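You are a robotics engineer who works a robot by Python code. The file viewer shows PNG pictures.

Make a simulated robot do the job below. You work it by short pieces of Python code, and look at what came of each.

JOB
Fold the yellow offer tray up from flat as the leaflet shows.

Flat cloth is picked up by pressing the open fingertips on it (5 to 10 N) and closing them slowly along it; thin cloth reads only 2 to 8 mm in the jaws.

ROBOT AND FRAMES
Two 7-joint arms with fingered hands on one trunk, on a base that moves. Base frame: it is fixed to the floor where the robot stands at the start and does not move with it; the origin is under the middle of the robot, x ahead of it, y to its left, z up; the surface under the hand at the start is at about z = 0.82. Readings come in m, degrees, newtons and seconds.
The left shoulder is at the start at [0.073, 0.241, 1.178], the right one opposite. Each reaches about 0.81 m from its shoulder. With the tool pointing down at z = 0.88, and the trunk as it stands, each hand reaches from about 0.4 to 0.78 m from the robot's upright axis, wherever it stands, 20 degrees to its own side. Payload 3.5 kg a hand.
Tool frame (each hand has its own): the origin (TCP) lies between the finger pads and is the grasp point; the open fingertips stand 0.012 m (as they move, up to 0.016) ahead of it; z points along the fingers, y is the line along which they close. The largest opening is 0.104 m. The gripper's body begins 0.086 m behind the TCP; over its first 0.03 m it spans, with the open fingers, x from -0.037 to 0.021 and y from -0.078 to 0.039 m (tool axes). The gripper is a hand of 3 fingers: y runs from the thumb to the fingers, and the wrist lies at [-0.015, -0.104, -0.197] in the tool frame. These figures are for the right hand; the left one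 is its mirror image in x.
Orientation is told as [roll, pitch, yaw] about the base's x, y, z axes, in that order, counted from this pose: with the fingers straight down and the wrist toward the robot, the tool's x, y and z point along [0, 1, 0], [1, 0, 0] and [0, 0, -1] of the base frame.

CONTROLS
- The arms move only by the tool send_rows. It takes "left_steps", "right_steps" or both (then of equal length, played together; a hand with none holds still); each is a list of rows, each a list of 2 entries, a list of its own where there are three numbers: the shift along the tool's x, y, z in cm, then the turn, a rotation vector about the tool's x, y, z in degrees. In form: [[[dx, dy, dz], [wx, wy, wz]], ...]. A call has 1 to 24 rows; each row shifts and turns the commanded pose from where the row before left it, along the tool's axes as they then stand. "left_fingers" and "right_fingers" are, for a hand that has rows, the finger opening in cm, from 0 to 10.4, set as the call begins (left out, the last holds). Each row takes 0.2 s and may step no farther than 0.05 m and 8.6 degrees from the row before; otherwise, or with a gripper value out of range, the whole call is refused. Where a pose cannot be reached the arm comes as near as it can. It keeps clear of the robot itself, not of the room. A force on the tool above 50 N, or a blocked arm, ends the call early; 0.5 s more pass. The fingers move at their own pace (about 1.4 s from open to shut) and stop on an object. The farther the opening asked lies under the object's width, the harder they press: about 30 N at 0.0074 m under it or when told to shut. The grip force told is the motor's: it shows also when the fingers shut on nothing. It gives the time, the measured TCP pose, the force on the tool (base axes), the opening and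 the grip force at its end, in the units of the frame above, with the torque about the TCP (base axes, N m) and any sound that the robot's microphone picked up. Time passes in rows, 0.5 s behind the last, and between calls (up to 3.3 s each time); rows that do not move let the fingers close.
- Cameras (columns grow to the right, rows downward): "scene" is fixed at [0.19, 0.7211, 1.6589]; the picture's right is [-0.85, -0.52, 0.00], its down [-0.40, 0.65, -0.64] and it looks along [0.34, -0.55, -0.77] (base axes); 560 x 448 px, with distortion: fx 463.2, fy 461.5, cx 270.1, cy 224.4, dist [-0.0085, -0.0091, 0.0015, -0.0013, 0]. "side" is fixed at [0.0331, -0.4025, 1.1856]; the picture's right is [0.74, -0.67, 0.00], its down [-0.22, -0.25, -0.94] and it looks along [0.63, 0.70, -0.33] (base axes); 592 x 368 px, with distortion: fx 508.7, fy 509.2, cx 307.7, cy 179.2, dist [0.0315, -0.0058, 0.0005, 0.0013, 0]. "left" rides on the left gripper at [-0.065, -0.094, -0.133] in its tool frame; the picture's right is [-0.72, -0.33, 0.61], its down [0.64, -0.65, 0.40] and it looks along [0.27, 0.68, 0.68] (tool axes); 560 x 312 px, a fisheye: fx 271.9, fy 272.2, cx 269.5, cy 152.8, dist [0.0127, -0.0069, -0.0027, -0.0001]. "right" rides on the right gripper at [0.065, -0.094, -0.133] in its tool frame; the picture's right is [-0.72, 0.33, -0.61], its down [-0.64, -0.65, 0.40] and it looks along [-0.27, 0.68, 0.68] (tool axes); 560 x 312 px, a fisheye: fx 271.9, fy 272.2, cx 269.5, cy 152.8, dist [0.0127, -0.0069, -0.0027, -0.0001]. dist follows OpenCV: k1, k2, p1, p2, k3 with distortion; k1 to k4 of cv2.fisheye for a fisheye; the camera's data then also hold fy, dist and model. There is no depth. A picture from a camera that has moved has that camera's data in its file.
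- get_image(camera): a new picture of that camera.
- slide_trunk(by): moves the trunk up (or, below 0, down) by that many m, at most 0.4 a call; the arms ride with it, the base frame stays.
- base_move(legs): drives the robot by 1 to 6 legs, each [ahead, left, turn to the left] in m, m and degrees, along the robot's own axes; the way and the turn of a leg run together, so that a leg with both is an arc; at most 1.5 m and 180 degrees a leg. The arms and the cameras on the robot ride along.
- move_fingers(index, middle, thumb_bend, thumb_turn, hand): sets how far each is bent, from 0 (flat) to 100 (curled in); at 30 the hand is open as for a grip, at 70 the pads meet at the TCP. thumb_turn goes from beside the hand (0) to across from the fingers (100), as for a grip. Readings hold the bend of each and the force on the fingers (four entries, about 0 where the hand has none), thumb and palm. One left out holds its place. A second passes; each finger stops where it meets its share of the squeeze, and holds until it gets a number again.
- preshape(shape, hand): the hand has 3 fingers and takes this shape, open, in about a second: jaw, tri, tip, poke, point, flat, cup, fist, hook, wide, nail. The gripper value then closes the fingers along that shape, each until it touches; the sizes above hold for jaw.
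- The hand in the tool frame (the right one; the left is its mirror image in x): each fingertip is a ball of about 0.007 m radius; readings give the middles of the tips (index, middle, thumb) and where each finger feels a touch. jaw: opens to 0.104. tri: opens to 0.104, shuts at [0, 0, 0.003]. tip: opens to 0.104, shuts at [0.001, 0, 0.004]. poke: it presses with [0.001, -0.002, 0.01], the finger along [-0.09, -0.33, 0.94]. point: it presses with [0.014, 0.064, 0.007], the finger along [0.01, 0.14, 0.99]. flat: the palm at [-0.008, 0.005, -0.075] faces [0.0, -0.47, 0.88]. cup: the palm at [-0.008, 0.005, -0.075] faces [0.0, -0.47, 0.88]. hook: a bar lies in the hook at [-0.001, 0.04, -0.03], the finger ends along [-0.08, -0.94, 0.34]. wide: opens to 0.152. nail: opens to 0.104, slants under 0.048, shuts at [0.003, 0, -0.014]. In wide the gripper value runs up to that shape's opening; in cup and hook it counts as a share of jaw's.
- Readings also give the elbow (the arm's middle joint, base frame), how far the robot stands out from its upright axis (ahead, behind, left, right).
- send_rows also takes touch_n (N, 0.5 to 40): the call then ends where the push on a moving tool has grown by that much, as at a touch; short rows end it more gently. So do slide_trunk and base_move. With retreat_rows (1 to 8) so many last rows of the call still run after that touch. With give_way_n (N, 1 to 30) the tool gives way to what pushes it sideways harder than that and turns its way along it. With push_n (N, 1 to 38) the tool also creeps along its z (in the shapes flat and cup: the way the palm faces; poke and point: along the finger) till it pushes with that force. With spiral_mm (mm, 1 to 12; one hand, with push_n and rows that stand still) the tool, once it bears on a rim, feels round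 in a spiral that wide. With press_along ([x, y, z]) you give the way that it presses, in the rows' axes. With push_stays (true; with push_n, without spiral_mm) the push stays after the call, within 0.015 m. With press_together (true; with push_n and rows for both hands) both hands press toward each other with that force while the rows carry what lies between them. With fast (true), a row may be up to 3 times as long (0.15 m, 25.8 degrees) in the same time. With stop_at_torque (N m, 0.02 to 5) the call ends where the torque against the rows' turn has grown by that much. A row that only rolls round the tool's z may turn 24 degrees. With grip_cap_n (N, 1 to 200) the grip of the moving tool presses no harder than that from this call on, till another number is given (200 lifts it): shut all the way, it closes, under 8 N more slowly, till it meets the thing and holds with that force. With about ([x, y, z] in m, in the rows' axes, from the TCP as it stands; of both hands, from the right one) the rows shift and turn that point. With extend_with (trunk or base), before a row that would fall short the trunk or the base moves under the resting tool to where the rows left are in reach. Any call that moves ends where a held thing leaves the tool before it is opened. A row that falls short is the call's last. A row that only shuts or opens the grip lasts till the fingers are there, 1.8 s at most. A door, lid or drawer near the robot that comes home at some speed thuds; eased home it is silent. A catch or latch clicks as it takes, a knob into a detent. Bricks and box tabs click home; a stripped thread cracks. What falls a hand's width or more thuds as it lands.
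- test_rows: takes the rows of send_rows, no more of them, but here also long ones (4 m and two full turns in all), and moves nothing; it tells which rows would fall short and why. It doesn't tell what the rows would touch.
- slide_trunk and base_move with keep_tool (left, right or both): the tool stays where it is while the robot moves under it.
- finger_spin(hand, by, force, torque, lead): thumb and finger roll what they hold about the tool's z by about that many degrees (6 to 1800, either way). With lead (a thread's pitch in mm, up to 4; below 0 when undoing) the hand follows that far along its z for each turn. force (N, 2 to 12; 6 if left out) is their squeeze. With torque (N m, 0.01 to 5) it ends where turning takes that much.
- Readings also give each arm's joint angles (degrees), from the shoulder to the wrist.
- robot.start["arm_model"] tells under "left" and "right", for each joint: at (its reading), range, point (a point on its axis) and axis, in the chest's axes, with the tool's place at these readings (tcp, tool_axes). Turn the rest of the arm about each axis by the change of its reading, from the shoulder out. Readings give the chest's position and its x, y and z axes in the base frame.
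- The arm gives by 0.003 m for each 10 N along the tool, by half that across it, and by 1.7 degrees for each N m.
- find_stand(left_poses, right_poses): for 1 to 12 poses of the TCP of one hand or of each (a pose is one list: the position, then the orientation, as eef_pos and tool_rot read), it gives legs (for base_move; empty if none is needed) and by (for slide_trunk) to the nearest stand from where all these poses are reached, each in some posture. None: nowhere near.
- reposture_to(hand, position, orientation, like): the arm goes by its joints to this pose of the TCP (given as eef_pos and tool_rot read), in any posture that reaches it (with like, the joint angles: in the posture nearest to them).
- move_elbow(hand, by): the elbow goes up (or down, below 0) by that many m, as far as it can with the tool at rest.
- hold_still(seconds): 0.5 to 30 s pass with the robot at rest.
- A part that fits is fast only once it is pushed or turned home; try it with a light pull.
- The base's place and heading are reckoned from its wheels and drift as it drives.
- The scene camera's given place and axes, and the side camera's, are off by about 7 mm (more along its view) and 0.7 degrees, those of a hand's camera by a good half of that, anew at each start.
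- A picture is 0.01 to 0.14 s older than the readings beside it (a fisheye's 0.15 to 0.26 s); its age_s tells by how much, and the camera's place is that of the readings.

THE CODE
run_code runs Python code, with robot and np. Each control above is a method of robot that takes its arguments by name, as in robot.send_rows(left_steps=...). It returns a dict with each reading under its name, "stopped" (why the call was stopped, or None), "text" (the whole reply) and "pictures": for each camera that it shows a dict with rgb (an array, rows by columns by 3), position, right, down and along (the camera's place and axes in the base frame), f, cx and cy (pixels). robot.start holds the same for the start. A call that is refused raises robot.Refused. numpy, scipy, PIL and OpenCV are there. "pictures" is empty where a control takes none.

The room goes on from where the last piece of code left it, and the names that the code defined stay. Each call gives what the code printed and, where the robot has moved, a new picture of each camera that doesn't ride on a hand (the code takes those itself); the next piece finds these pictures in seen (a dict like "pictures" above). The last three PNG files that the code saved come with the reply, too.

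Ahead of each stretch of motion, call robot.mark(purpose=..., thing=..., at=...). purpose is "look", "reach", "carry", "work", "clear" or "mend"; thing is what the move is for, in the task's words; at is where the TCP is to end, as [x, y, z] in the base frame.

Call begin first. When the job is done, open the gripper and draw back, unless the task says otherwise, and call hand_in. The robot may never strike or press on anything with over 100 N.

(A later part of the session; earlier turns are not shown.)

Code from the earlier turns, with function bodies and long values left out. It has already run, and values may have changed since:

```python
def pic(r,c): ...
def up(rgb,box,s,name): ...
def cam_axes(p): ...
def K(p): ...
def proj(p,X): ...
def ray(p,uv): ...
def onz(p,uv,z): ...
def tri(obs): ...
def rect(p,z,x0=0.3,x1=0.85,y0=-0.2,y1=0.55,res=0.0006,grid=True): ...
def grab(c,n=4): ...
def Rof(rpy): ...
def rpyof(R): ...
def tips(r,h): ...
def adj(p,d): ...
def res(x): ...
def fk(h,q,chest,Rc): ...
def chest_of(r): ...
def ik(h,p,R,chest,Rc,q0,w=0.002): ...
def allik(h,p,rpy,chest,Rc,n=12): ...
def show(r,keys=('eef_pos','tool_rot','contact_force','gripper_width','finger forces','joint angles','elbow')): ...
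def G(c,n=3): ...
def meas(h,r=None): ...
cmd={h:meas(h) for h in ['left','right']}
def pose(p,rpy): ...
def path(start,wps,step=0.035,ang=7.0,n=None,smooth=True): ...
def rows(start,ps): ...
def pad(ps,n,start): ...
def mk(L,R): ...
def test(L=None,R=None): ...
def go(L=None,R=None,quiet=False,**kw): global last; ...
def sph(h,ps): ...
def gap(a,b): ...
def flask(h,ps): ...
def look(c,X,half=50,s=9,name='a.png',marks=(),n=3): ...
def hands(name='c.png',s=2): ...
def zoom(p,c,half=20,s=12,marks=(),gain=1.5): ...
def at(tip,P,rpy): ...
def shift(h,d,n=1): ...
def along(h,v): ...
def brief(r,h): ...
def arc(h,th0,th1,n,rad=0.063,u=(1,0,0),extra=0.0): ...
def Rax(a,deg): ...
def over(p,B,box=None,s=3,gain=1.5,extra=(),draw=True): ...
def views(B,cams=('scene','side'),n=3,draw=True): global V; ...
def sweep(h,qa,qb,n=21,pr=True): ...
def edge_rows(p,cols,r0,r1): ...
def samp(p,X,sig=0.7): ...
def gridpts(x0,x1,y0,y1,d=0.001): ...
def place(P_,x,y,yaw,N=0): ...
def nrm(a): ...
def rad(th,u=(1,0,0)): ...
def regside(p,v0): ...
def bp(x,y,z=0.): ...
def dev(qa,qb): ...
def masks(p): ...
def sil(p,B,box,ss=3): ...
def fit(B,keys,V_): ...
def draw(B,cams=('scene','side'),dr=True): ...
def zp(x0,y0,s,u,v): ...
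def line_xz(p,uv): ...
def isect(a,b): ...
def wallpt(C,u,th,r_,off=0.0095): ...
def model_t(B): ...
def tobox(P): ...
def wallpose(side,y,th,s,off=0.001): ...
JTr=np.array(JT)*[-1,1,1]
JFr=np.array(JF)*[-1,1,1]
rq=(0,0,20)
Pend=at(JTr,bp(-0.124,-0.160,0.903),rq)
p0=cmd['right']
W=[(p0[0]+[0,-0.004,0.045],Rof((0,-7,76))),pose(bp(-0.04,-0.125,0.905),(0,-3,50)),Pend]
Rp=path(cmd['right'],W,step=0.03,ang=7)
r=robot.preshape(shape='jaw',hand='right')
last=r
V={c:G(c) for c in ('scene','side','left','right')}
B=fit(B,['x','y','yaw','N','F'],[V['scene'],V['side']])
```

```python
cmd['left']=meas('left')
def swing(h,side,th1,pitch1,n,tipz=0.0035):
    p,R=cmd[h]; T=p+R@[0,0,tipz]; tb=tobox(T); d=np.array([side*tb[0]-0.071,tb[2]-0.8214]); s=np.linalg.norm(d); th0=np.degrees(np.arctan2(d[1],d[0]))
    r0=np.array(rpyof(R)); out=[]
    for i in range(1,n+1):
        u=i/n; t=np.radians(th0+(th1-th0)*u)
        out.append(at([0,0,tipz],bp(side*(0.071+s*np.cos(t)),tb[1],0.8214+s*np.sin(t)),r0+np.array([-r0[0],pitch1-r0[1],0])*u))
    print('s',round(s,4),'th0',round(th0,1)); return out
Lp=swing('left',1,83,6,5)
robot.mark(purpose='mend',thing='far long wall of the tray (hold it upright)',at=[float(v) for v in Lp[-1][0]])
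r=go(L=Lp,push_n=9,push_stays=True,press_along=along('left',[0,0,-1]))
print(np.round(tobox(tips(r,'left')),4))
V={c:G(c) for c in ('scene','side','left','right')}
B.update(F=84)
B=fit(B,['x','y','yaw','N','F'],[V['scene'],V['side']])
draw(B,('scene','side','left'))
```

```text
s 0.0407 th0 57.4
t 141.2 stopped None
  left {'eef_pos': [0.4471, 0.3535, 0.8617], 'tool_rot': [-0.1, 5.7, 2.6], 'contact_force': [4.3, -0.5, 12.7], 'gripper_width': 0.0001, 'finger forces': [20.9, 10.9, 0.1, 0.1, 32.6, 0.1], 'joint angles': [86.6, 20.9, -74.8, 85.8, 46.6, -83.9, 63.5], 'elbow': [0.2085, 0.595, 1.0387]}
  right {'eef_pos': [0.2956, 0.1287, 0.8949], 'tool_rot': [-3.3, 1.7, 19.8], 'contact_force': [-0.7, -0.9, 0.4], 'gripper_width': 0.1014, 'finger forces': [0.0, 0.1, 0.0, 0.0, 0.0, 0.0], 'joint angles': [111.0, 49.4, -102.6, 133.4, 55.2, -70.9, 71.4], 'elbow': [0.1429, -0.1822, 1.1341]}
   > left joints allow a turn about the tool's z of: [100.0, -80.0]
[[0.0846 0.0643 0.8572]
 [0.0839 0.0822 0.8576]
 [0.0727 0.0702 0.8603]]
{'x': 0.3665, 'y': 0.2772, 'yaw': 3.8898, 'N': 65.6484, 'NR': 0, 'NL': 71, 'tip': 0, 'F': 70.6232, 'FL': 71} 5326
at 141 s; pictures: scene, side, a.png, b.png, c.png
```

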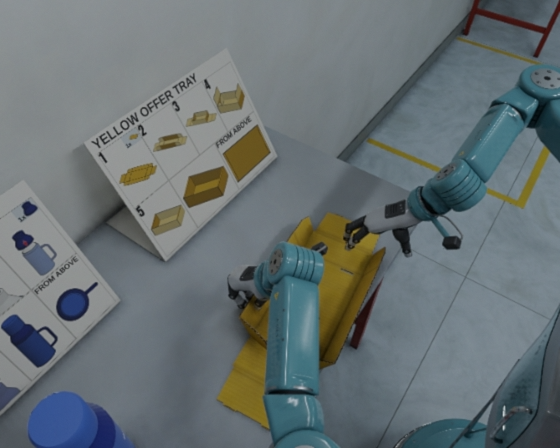

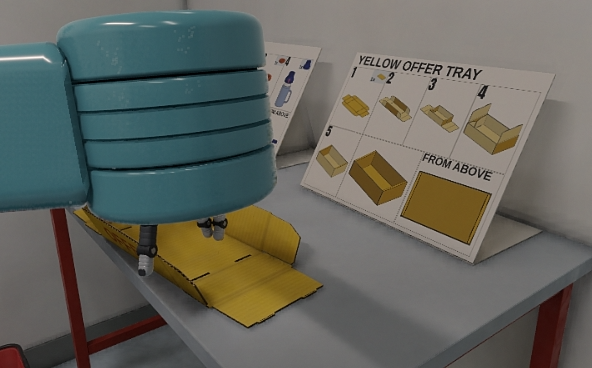

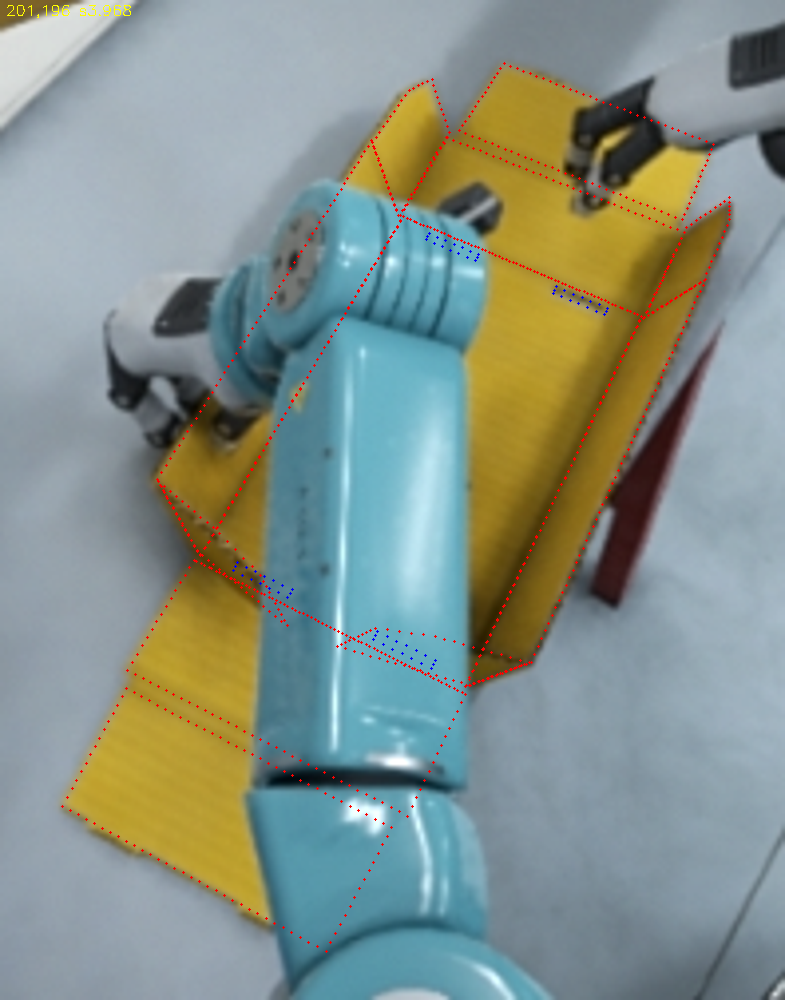

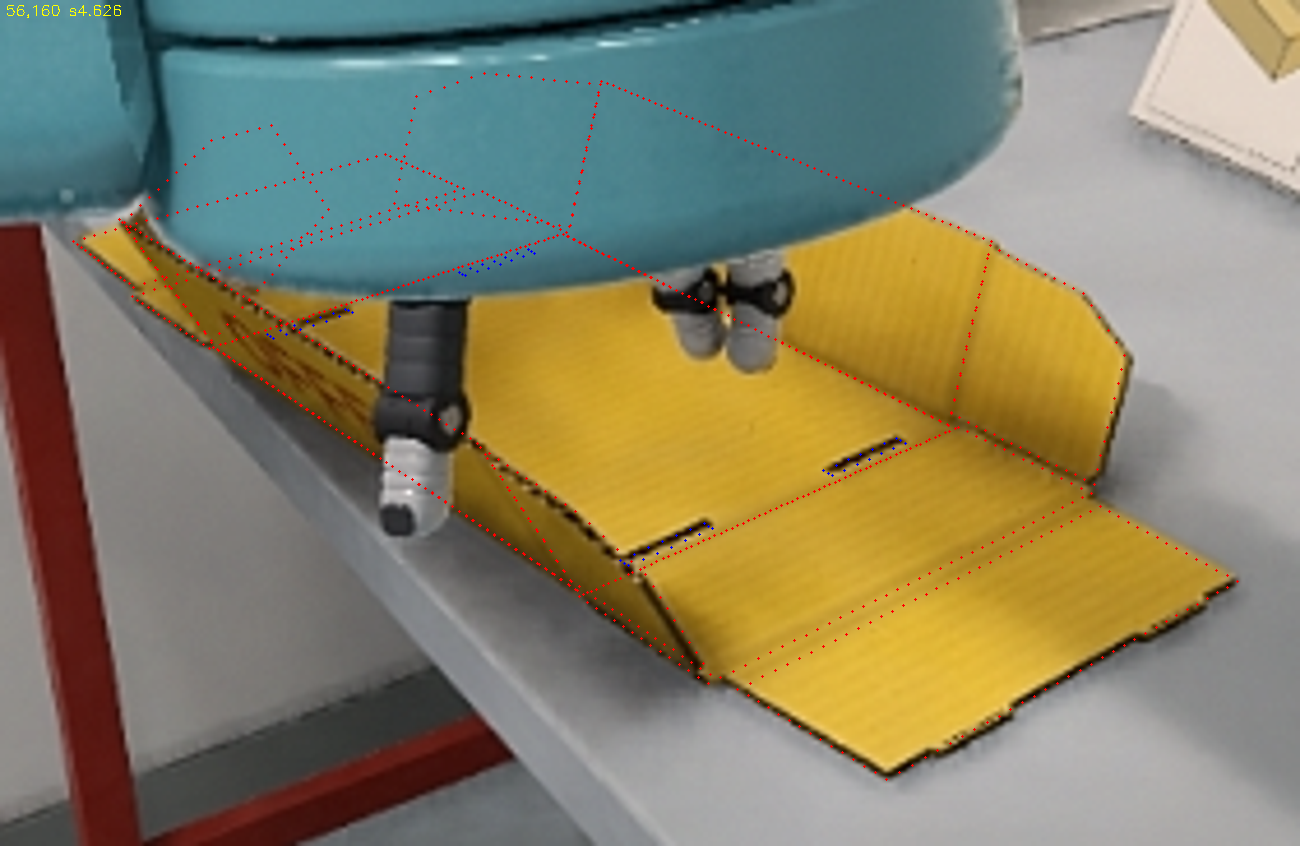

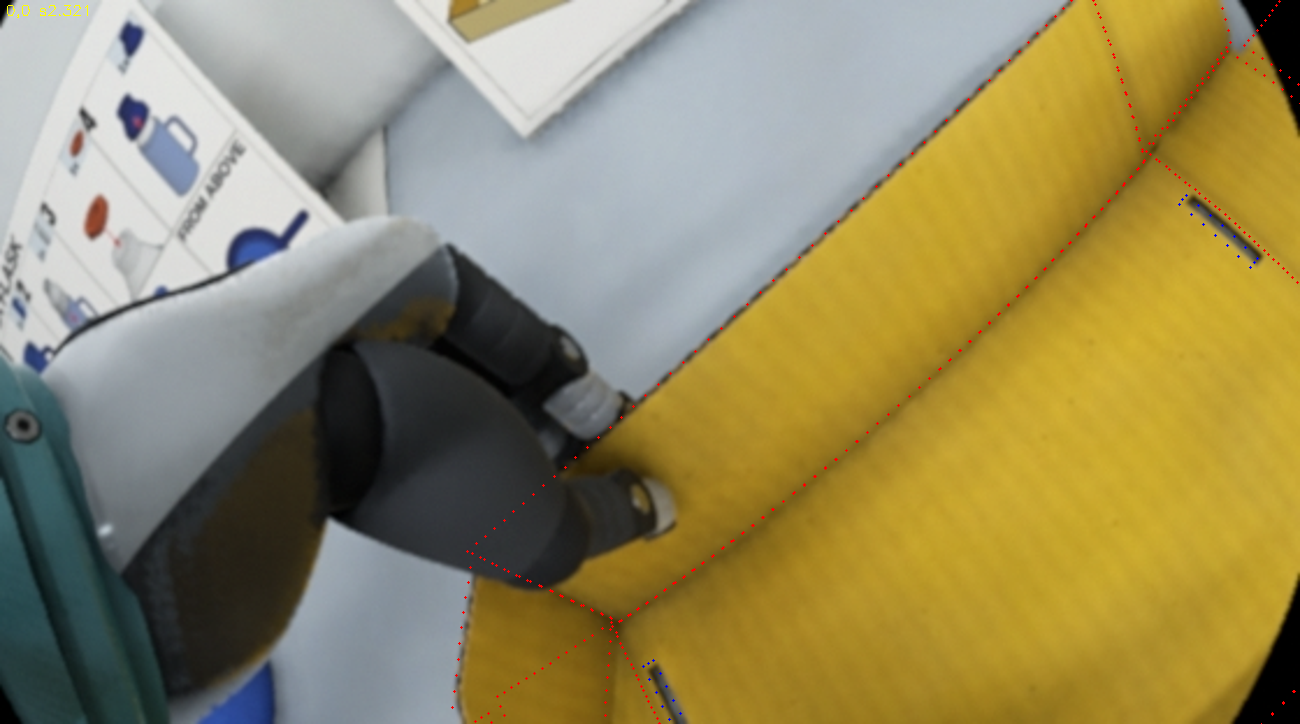

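```python
cmd['left']=meas('left'); cmd['right']=meas('right')
Lp=swing('left',1,84,-9,5)
rq=(0,0,B['yaw']+17.5)
W=[at(JTr,bp(-0.122,-0.160,0.880),rq),at(JTr,bp(-0.114,-0.160,0.856),rq)]
Rp=path(cmd['right'],W,n=5)
for P in [at(JTr,bp(-0.043,-0.081,0.86),rq),at(JFr,bp(0.043,-0.086,0.86),rq),at(JFr,bp(0.11,-0.16,0.89),rq)]: print(gap(Lp[-1],P))
test(L=Lp,R=Rp)
```

```text
s 0.0395 th0 68.9
(np.float64(0.035), (5, 1))
(np.float64(0.042), (5, 5))
(np.float64(0.099), (5, 5))
every row is in reach
left fingertips at the last pose, as now bent (base frame): [[0.439, 0.349, 0.855], [0.438, 0.367, 0.855], [0.428, 0.354, 0.856]]
right fingertips at the last pose, as now bent (base frame): [[0.349, 0.151, 0.855], [0.355, 0.135, 0.854], [0.241, 0.102, 0.856]]
at 141 s; pictures: scene, side
```

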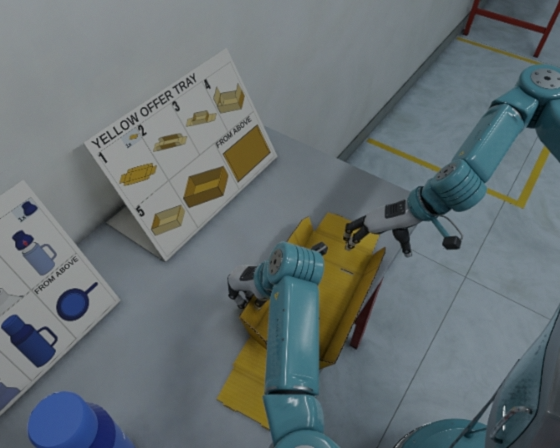

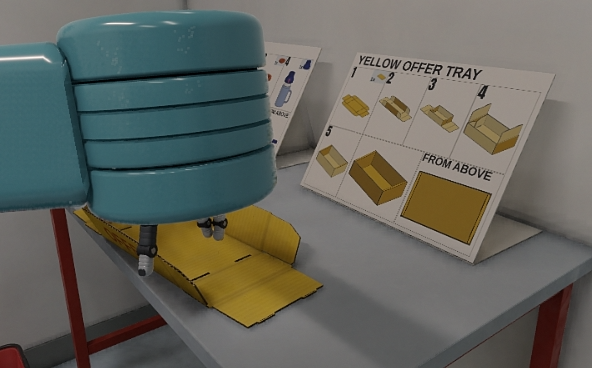

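```python
robot.mark(purpose='reach',thing='near right ear of the tray',at=[float(v) for v in Rp[-1][0]])
r=go(L=Lp,R=Rp,right_fingers=6.0)
print(np.round(tobox(tips(r,'left')),4)); print(np.round(tobox(tips(r,'right')),4),r['right_fingertips'])
V={c:G(c) for c in ('scene','side','left','right')}
B.update(F=84)
B=fit(B,['x','y','yaw','N','F'],[V['scene'],V['side']])
draw(B,('scene','side','right'))
```

```text
left err mm [-1.   1.8  0.6] deg [ 0.1 -0.1 -0.2]
right err mm [-0.4  3.3  0.1] deg [-0.1  0.2 -0.2]
t 142.7 stopped None
  left {'eef_pos': [0.4351, 0.3546, 0.8647], 'tool_rot': [0.1, -9.1, 2.4], 'contact_force': [2.3, 0.7, 12.6], 'gripper_width': 0.0001, 'finger forces': [22.2, 14.1, 0.0, 0.0, 33.9, 0.1], 'joint angles': [82.9, 26.0, -78.6, 101.5, 29.0, -83.4, 75.1], 'elbow': [0.191, 0.6183, 1.02]}
  right {'eef_pos': [0.2969, 0.1259, 0.8586], 'tool_rot': [0.0, 0.2, 21.2], 'contact_force': [0.5, -0.4, -0.8], 'gripper_width': 0.0593, 'finger forces': [0.0, 0.0, 0.0, 0.0, 0.0, 0.0], 'joint angles': [104.8, 52.8, -105.7, 132.7, 46.3, -63.2, 71.7], 'elbow': [0.1312, -0.1954, 1.1136]}
   > left joints allow a turn about the tool's z of: [140.0, -120.0]
   > right joints allow a turn about the tool's z of: [110.0, -220.0]
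[[0.0806 0.0662 0.8619]
 [0.08   0.0782 0.8633]
 [0.0676 0.0716 0.8619]]
[[-0.0464 -0.1304  0.8542]
 [-0.0413 -0.1462  0.8544]
 [-0.1151 -0.1571  0.8561]] [[0.0052, 0.0365, 0.0043], [-0.0114, 0.0367, 0.0041], [0.0002, -0.037, 0.0026]]
{'x': 0.3664, 'y': 0.2771, 'yaw': 3.9999, 'N': 65.8385, 'NR': 0, 'NL': 71, 'tip': 0, 'F': 84.137, 'FL': 71} 4366
at 143 s; pictures: scene, side, a.png, b.png, c.png
```

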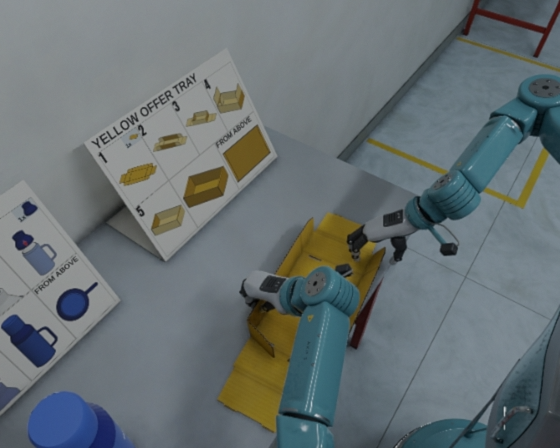

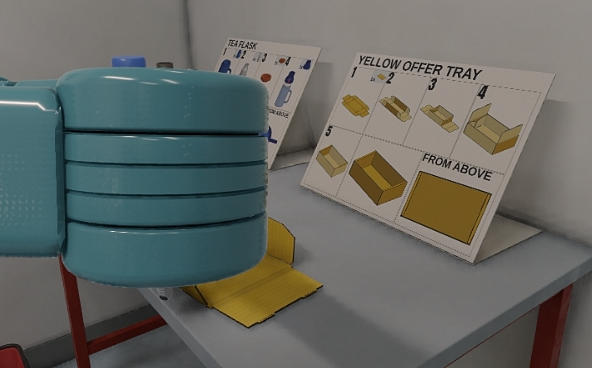

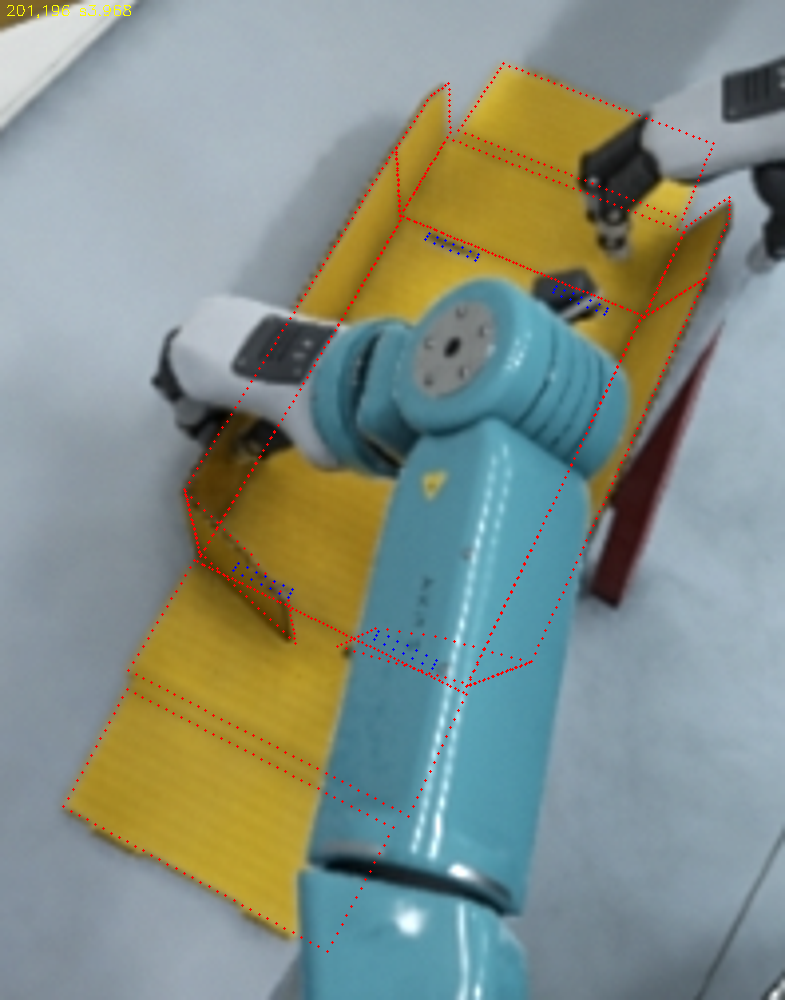

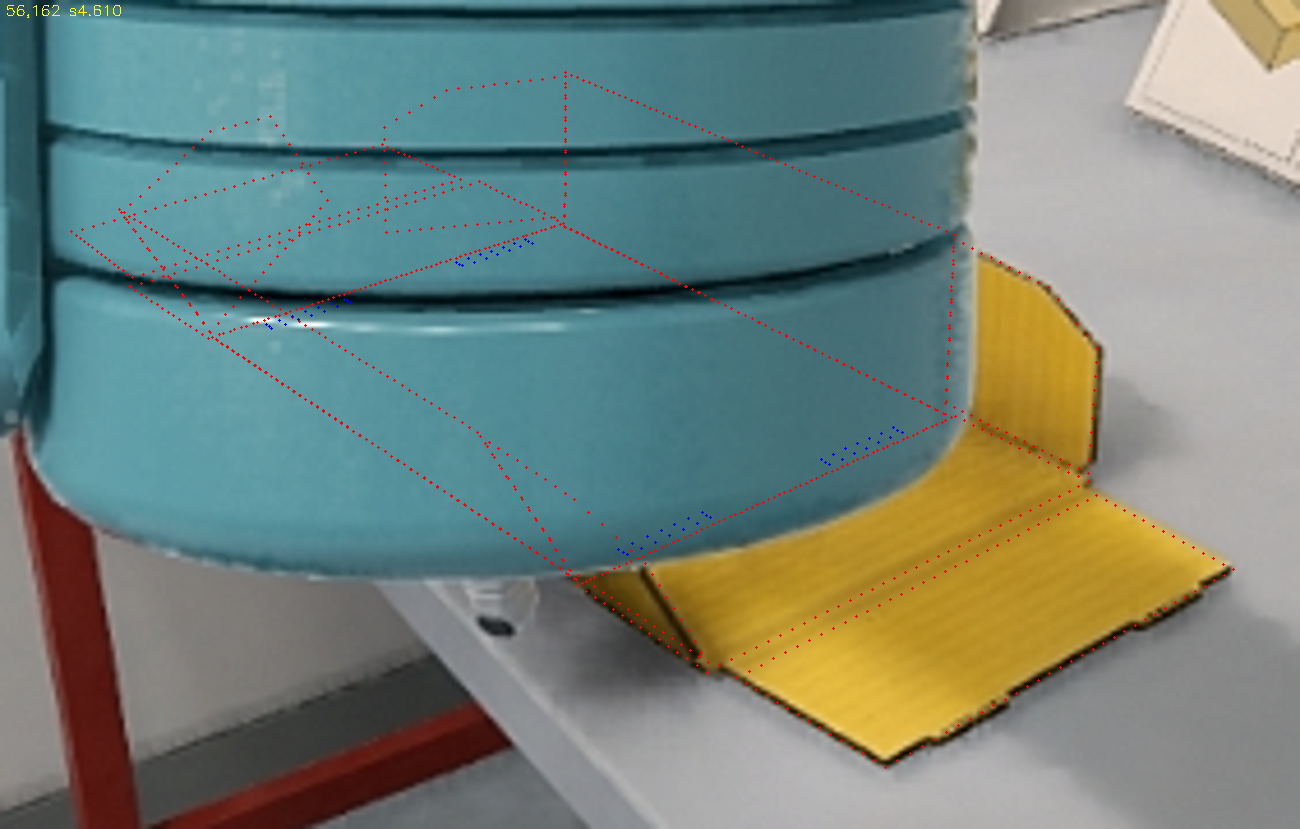

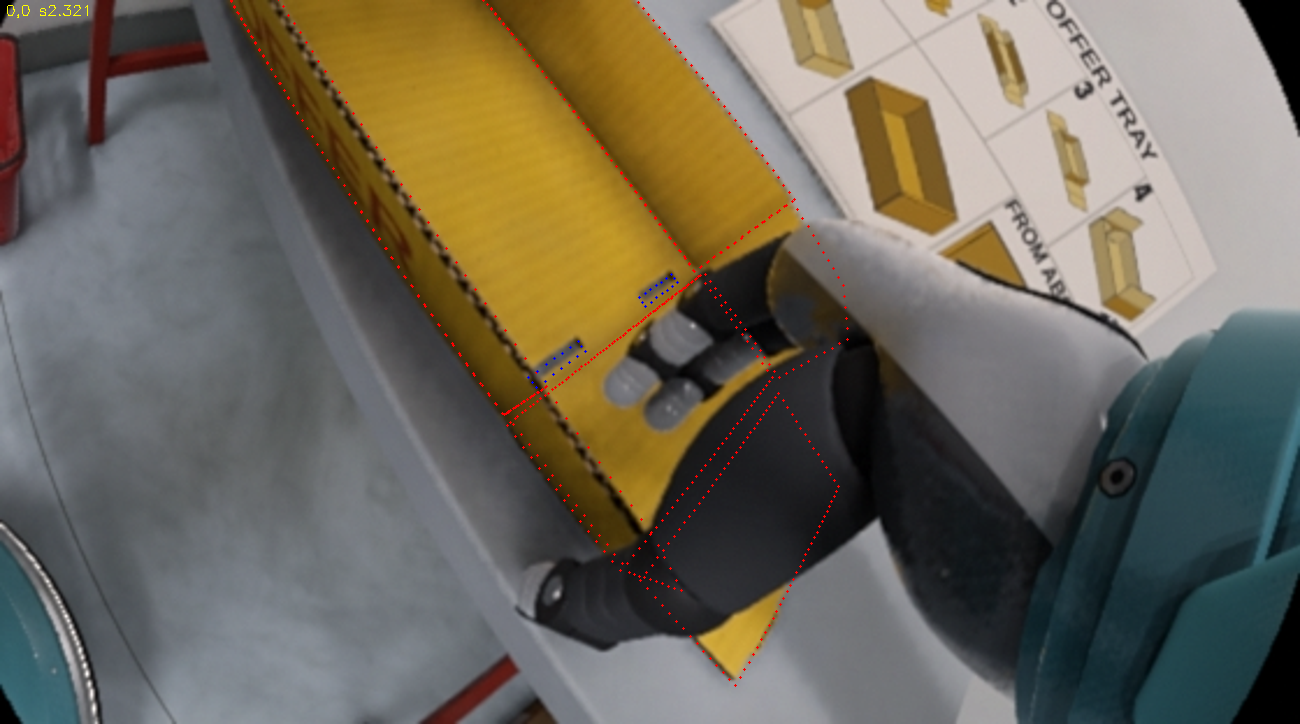

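```python
cmd['right']=meas('right'); rq=(0,0,B['yaw']+17.5)
wp=[(-0.085,-0.160,0.854),(-0.056,-0.158,0.854),(-0.038,-0.145,0.855),(-0.029,-0.124,0.856),(-0.031,-0.10,0.858),(-0.043,-0.079,0.859)]
Rp=path(cmd['right'],[at(JTr,bp(*w),rq) for w in wp],step=0.012)
print(len(Rp),[gap(meas('left'),p)[0] for p in Rp[::2]]); test(R=Rp)
robot.mark(purpose='work',thing='near right ear of the tray',at=[float(v) for v in Rp[-1][0]])
r=go(R=Rp)
print(np.round(tobox(tips(r,'right')),4))
B.update(NR=135,N=63)
views(B,('scene','left','right'),draw=True)
```

```text
15 [np.float64(0.108), np.float64(0.111), np.float64(0.107), np.float64(0.091), np.float64(0.071), np.float64(0.053), np.float64(0.04), np.float64(0.036)]
every row is in reach
right fingertips at the last pose, as now bent (base frame): [[0.394, 0.225, 0.857], [0.4, 0.209, 0.857], [0.327, 0.192, 0.858]]
right err mm [ 0.  -2.7  0. ] deg [-0.1 -0.   0.2]
t 146.4 stopped None
  left {'eef_pos': [0.4357, 0.3536, 0.8651], 'tool_rot': [0.1, -9.1, 2.4], 'contact_force': [2.4, 1.5, 10.7], 'gripper_width': 0.0001, 'finger forces': [21.0, 12.0, 0.1, 0.0, 32.3, 0.1], 'joint angles': [83.1, 25.9, -78.5, 101.7, 29.2, -83.8, 75.1], 'elbow': [0.196, 0.6193, 1.0172]}
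  right {'eef_pos': [0.3627, 0.2054, 0.8615], 'tool_rot': [-0.1, 0.0, 21.7], 'contact_force': [0.3, 0.0, 0.7], 'gripper_width': 0.0618, 'finger forces': [0.1, 0.0, 0.0, 0.0, 0.8, 0.1], 'joint angles': [105.0, 33.4, -103.0, 113.2, 52.0, -62.2, 71.0], 'elbow': [0.1978, -0.1127, 1.1166]}
   > right joints allow a turn about the tool's z of: [50.0, -190.0]
[[ 0.0245 -0.0552  0.8572]
 [ 0.0297 -0.071   0.8574]
 [-0.0439 -0.0833  0.8574]]
at 146 s; pictures: scene, side, a.png, b.png, c.png
```

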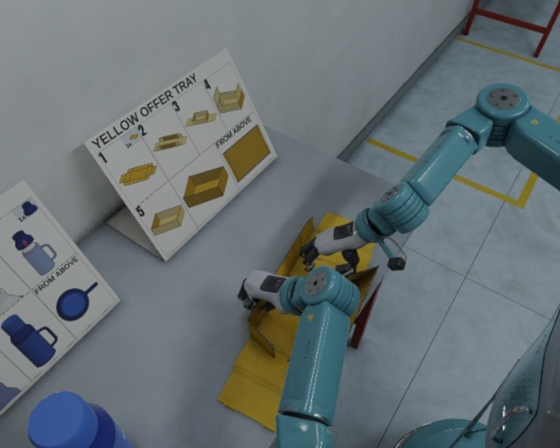

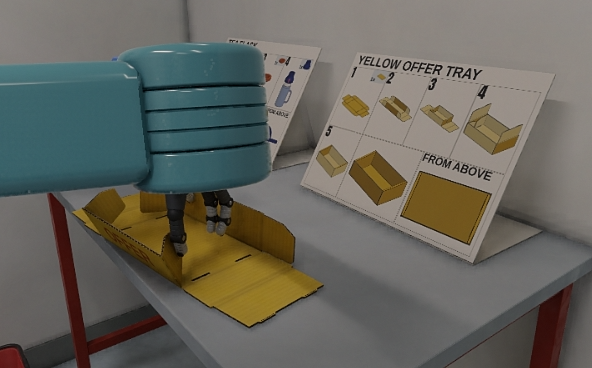

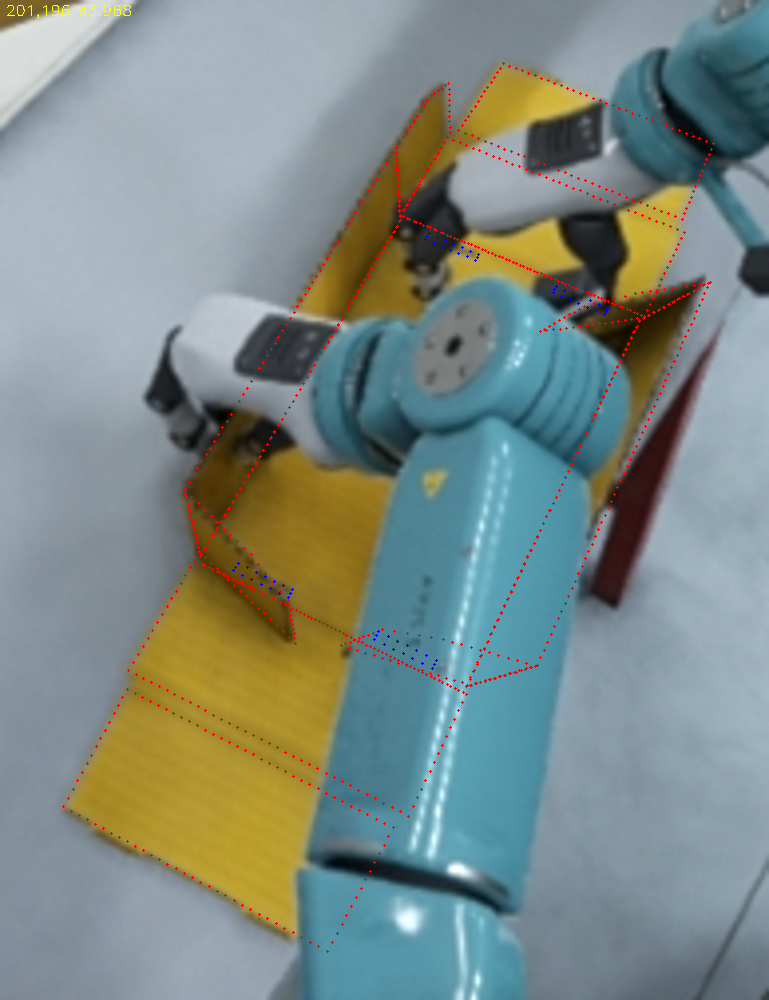

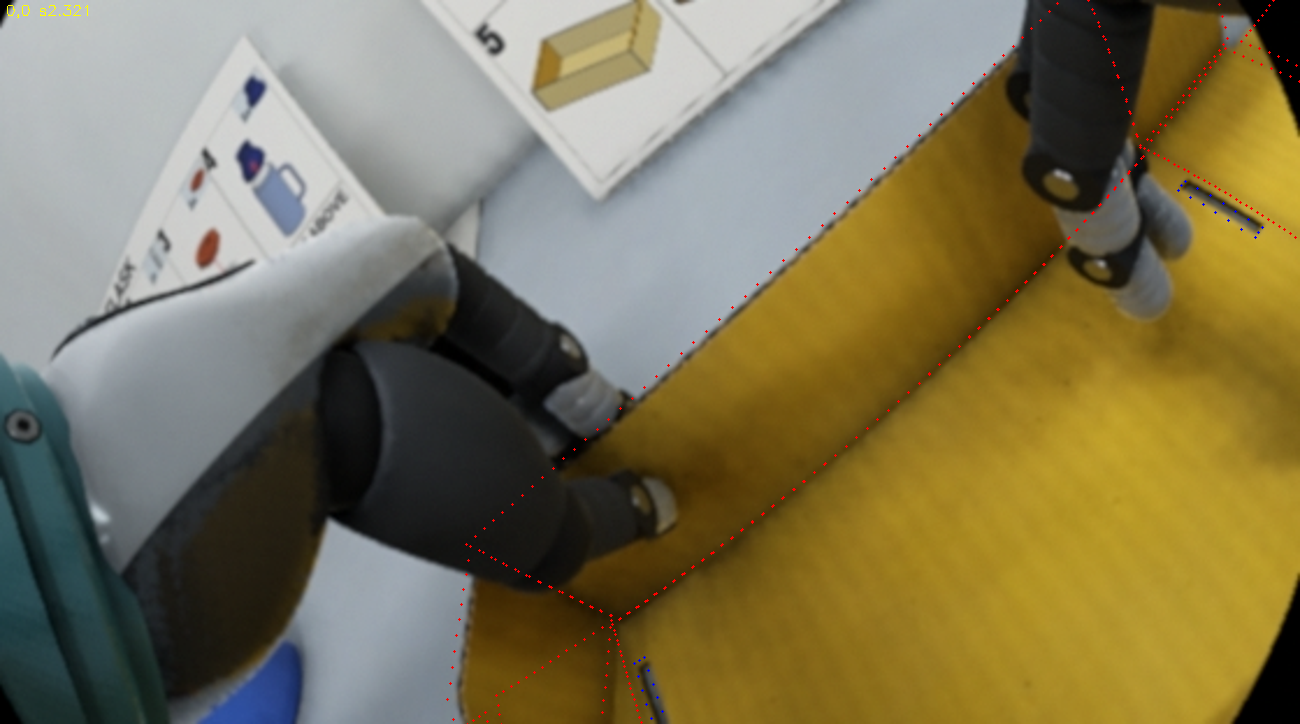

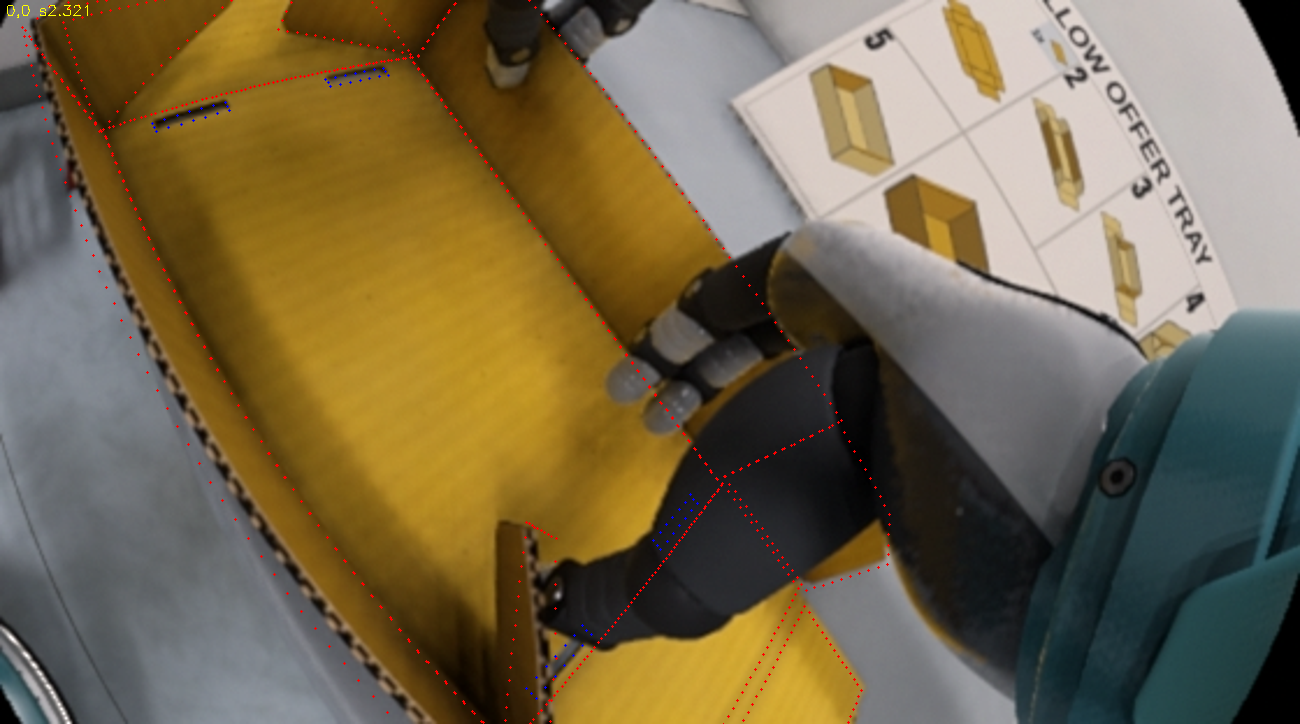

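```python
cmd['right']=meas('right')
wp=[(0.040,-0.088,0.864),(0.048,-0.122,0.882),(0.068,-0.150,0.901),(0.096,-0.160,0.897),(0.100,-0.160,0.872),(0.095,-0.160,0.857)]
R1=path(cmd['right'],[at(JFr,bp(*w),rq) for w in wp],step=0.018)
wp=[(0.075,-0.160,0.855),(0.051,-0.159,0.855),(0.033,-0.147,0.855),(0.025,-0.128,0.856),(0.025,-0.110,0.857),(0.030,-0.096,0.858)]
R2=path(R1[-1],[at(JFr,bp(*w),rq) for w in wp],step=0.0125)
Rp=R1+R2
print(len(R1),len(R2),min(gap(meas('left'),p)[0] for p in Rp)); assert len(Rp)<=24
test(R=Rp)
robot.mark(purpose='work',thing='far right ear of the tray',at=[float(v) for v in Rp[-1][0]])
r=go(R=Rp)
print(np.round(tobox(tips(r,'right')),4))
B.update(NR=100,N=66,FR=131)
views(B,('scene','side','right'),draw=True)
```

```text
12 11 0.042
every row is in reach
right fingertips at the last pose, as now bent (base frame): [[0.4, 0.193, 0.858], [0.406, 0.177, 0.858], [0.333, 0.16, 0.858]]
right err mm [-1.2 -1.8 -1. ] deg [ 0.5  0.2 -0.1]
t 151.5 stopped None
  left {'eef_pos': [0.4319, 0.3513, 0.8643], 'tool_rot': [0.4, -8.5, 2.0], 'contact_force': [-4.9, -1.1, 10.6], 'gripper_width': 0.0001, 'finger forces': [16.9, 14.1, 0.0, 0.0, 38.1, 0.0], 'joint angles': [83.4, 25.9, -78.3, 102.2, 30.0, -84.3, 74.7], 'elbow': [0.1944, 0.6197, 1.0203]}
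  right {'eef_pos': [0.3672, 0.1712, 0.861], 'tool_rot': [0.5, 0.0, 21.4], 'contact_force': [1.7, -1.3, -0.8], 'gripper_width': 0.0599, 'finger forces': [2.1, 0.0, 0.0, 0.0, 0.0, 0.0], 'joint angles': [105.4, 39.5, -103.1, 114.5, 53.4, -59.6, 66.9], 'elbow': [0.181, -0.1378, 1.1125]}
   > right joints allow a turn about the tool's z of: [130.0, -190.0]
[[ 0.0267 -0.0898  0.8567]
 [ 0.0318 -0.1056  0.8568]
 [-0.0424 -0.1174  0.858 ]]
at 152 s; pictures: scene, side, a.png, b.png, c.png
```

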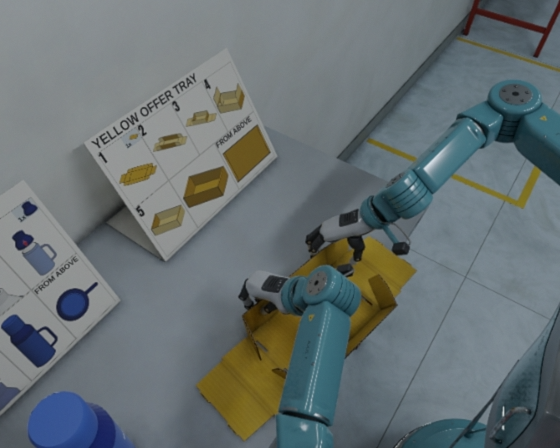

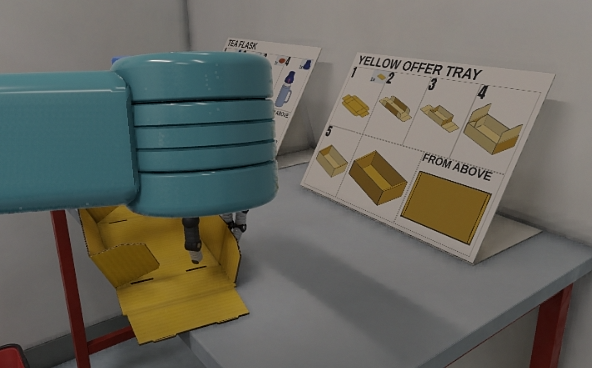

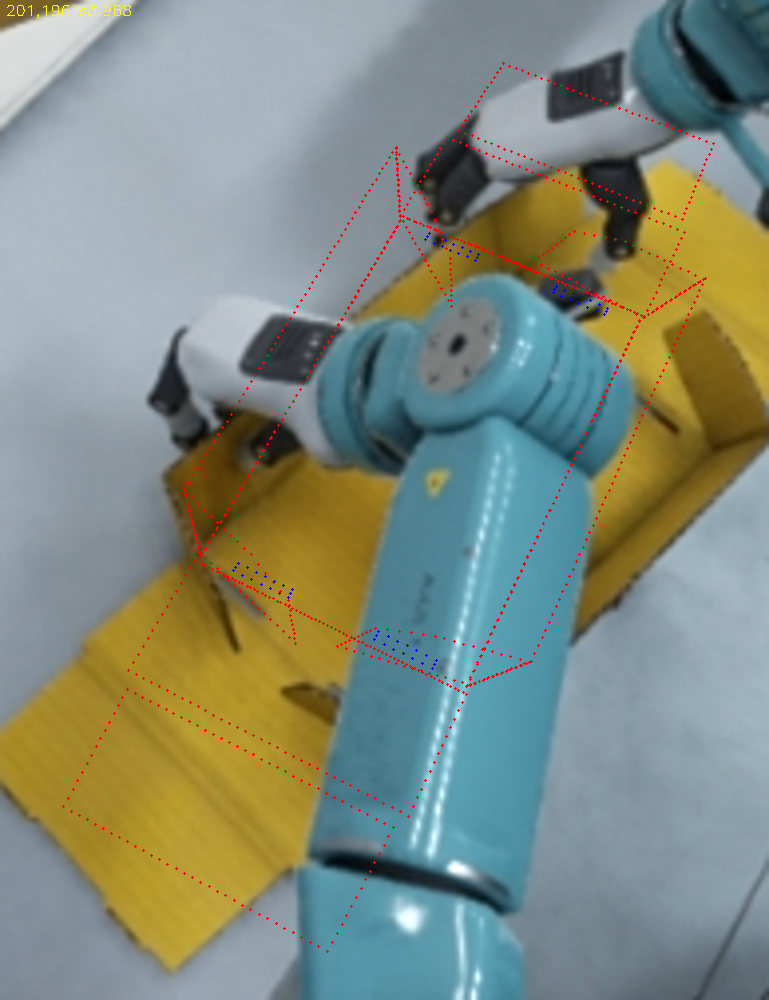

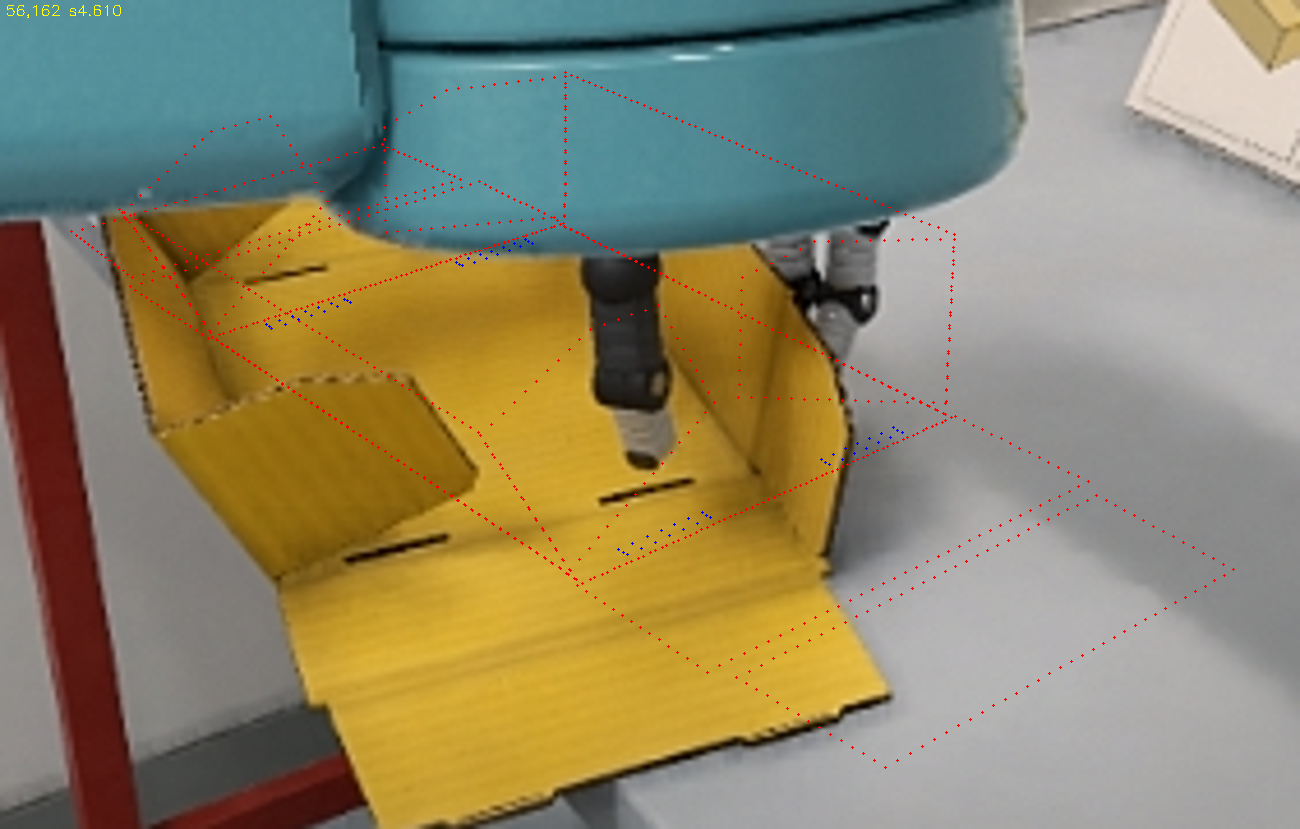

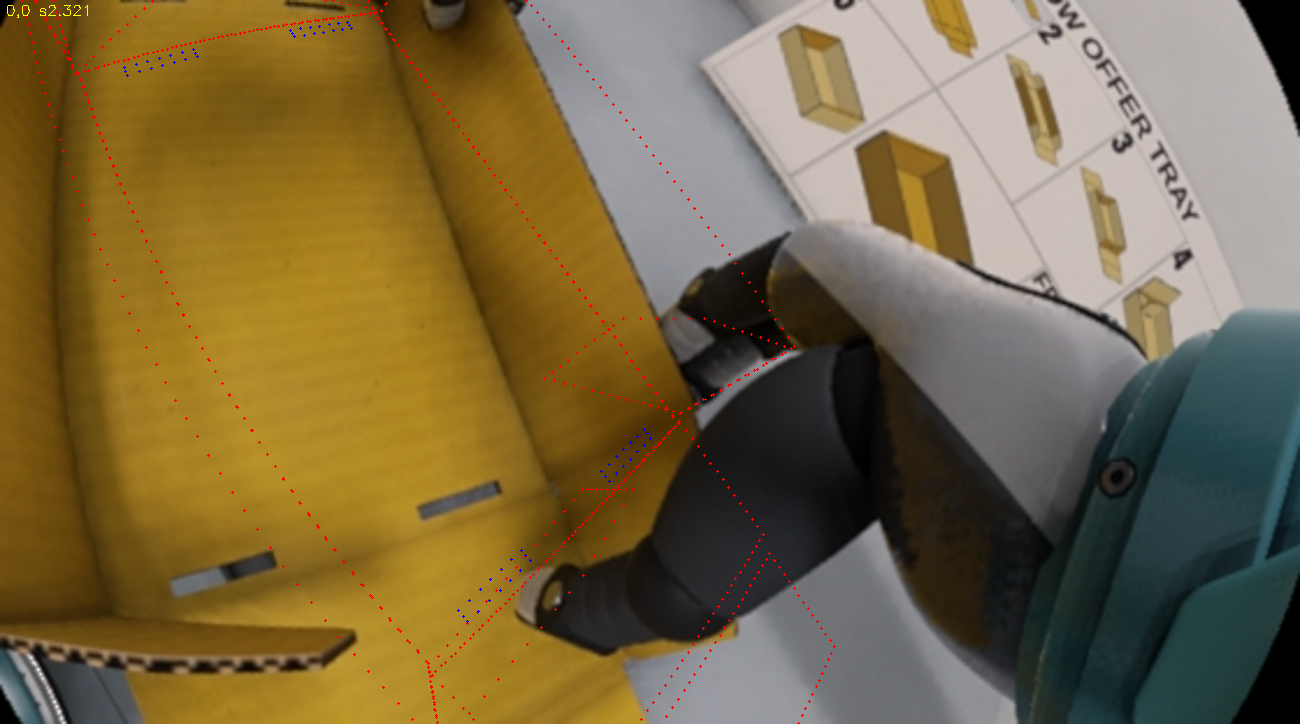

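```python
B.update(x=0.335,y=0.30,yaw=-16,NR=71,FR=0,N=66,F=80)
B=fit(B,['x','y','yaw'],[V['scene'],V['side']])
B=fit(B,['x','y','yaw','N','F','FR','NR'],[V['scene'],V['side']])
V['left']=G('left')
draw(B,('scene','side','left'))
print(np.round(tobox(tips(last,'left')),4),last['left_fingertips'],last['left_touch'],last['left_bend']); print(np.round(tobox(tips(last,'right')),4))
```

```text
{'x': 0.3363, 'y': 0.3052, 'yaw': -14.6323, 'N': 66, 'NR': 71, 'NL': 71, 'tip': 0, 'F': 80, 'FL': 71, 'FR': 0} 4408
{'x': 0.336, 'y': 0.3051, 'yaw': -14.5417, 'N': 64.7151, 'NR': 79.1715, 'NL': 71, 'tip': 0, 'F': 76.6325, 'FL': 71, 'FR': 0.2123} 4302
[[0.0867 0.064  0.8617]
 [0.0859 0.0826 0.8619]
 [0.0743 0.0691 0.8619]] [[-0.0062, 0.0034, 0.0031], [0.0119, 0.008, 0.0037], [0.0022, -0.0068, 0.0014]] [[-0.0046, -0.0011, 0.0024], [0.0129, 0.0042, 0.0033], [0.0006, -0.0024, 0.0036]] [71.0, 69.0, 70.0, 100.0]
[[ 0.0903 -0.0961  0.8567]
 [ 0.1002 -0.1094  0.8568]
 [ 0.0336 -0.1443  0.858 ]]
at 152 s; pictures: a.png, b.png, c.png
```

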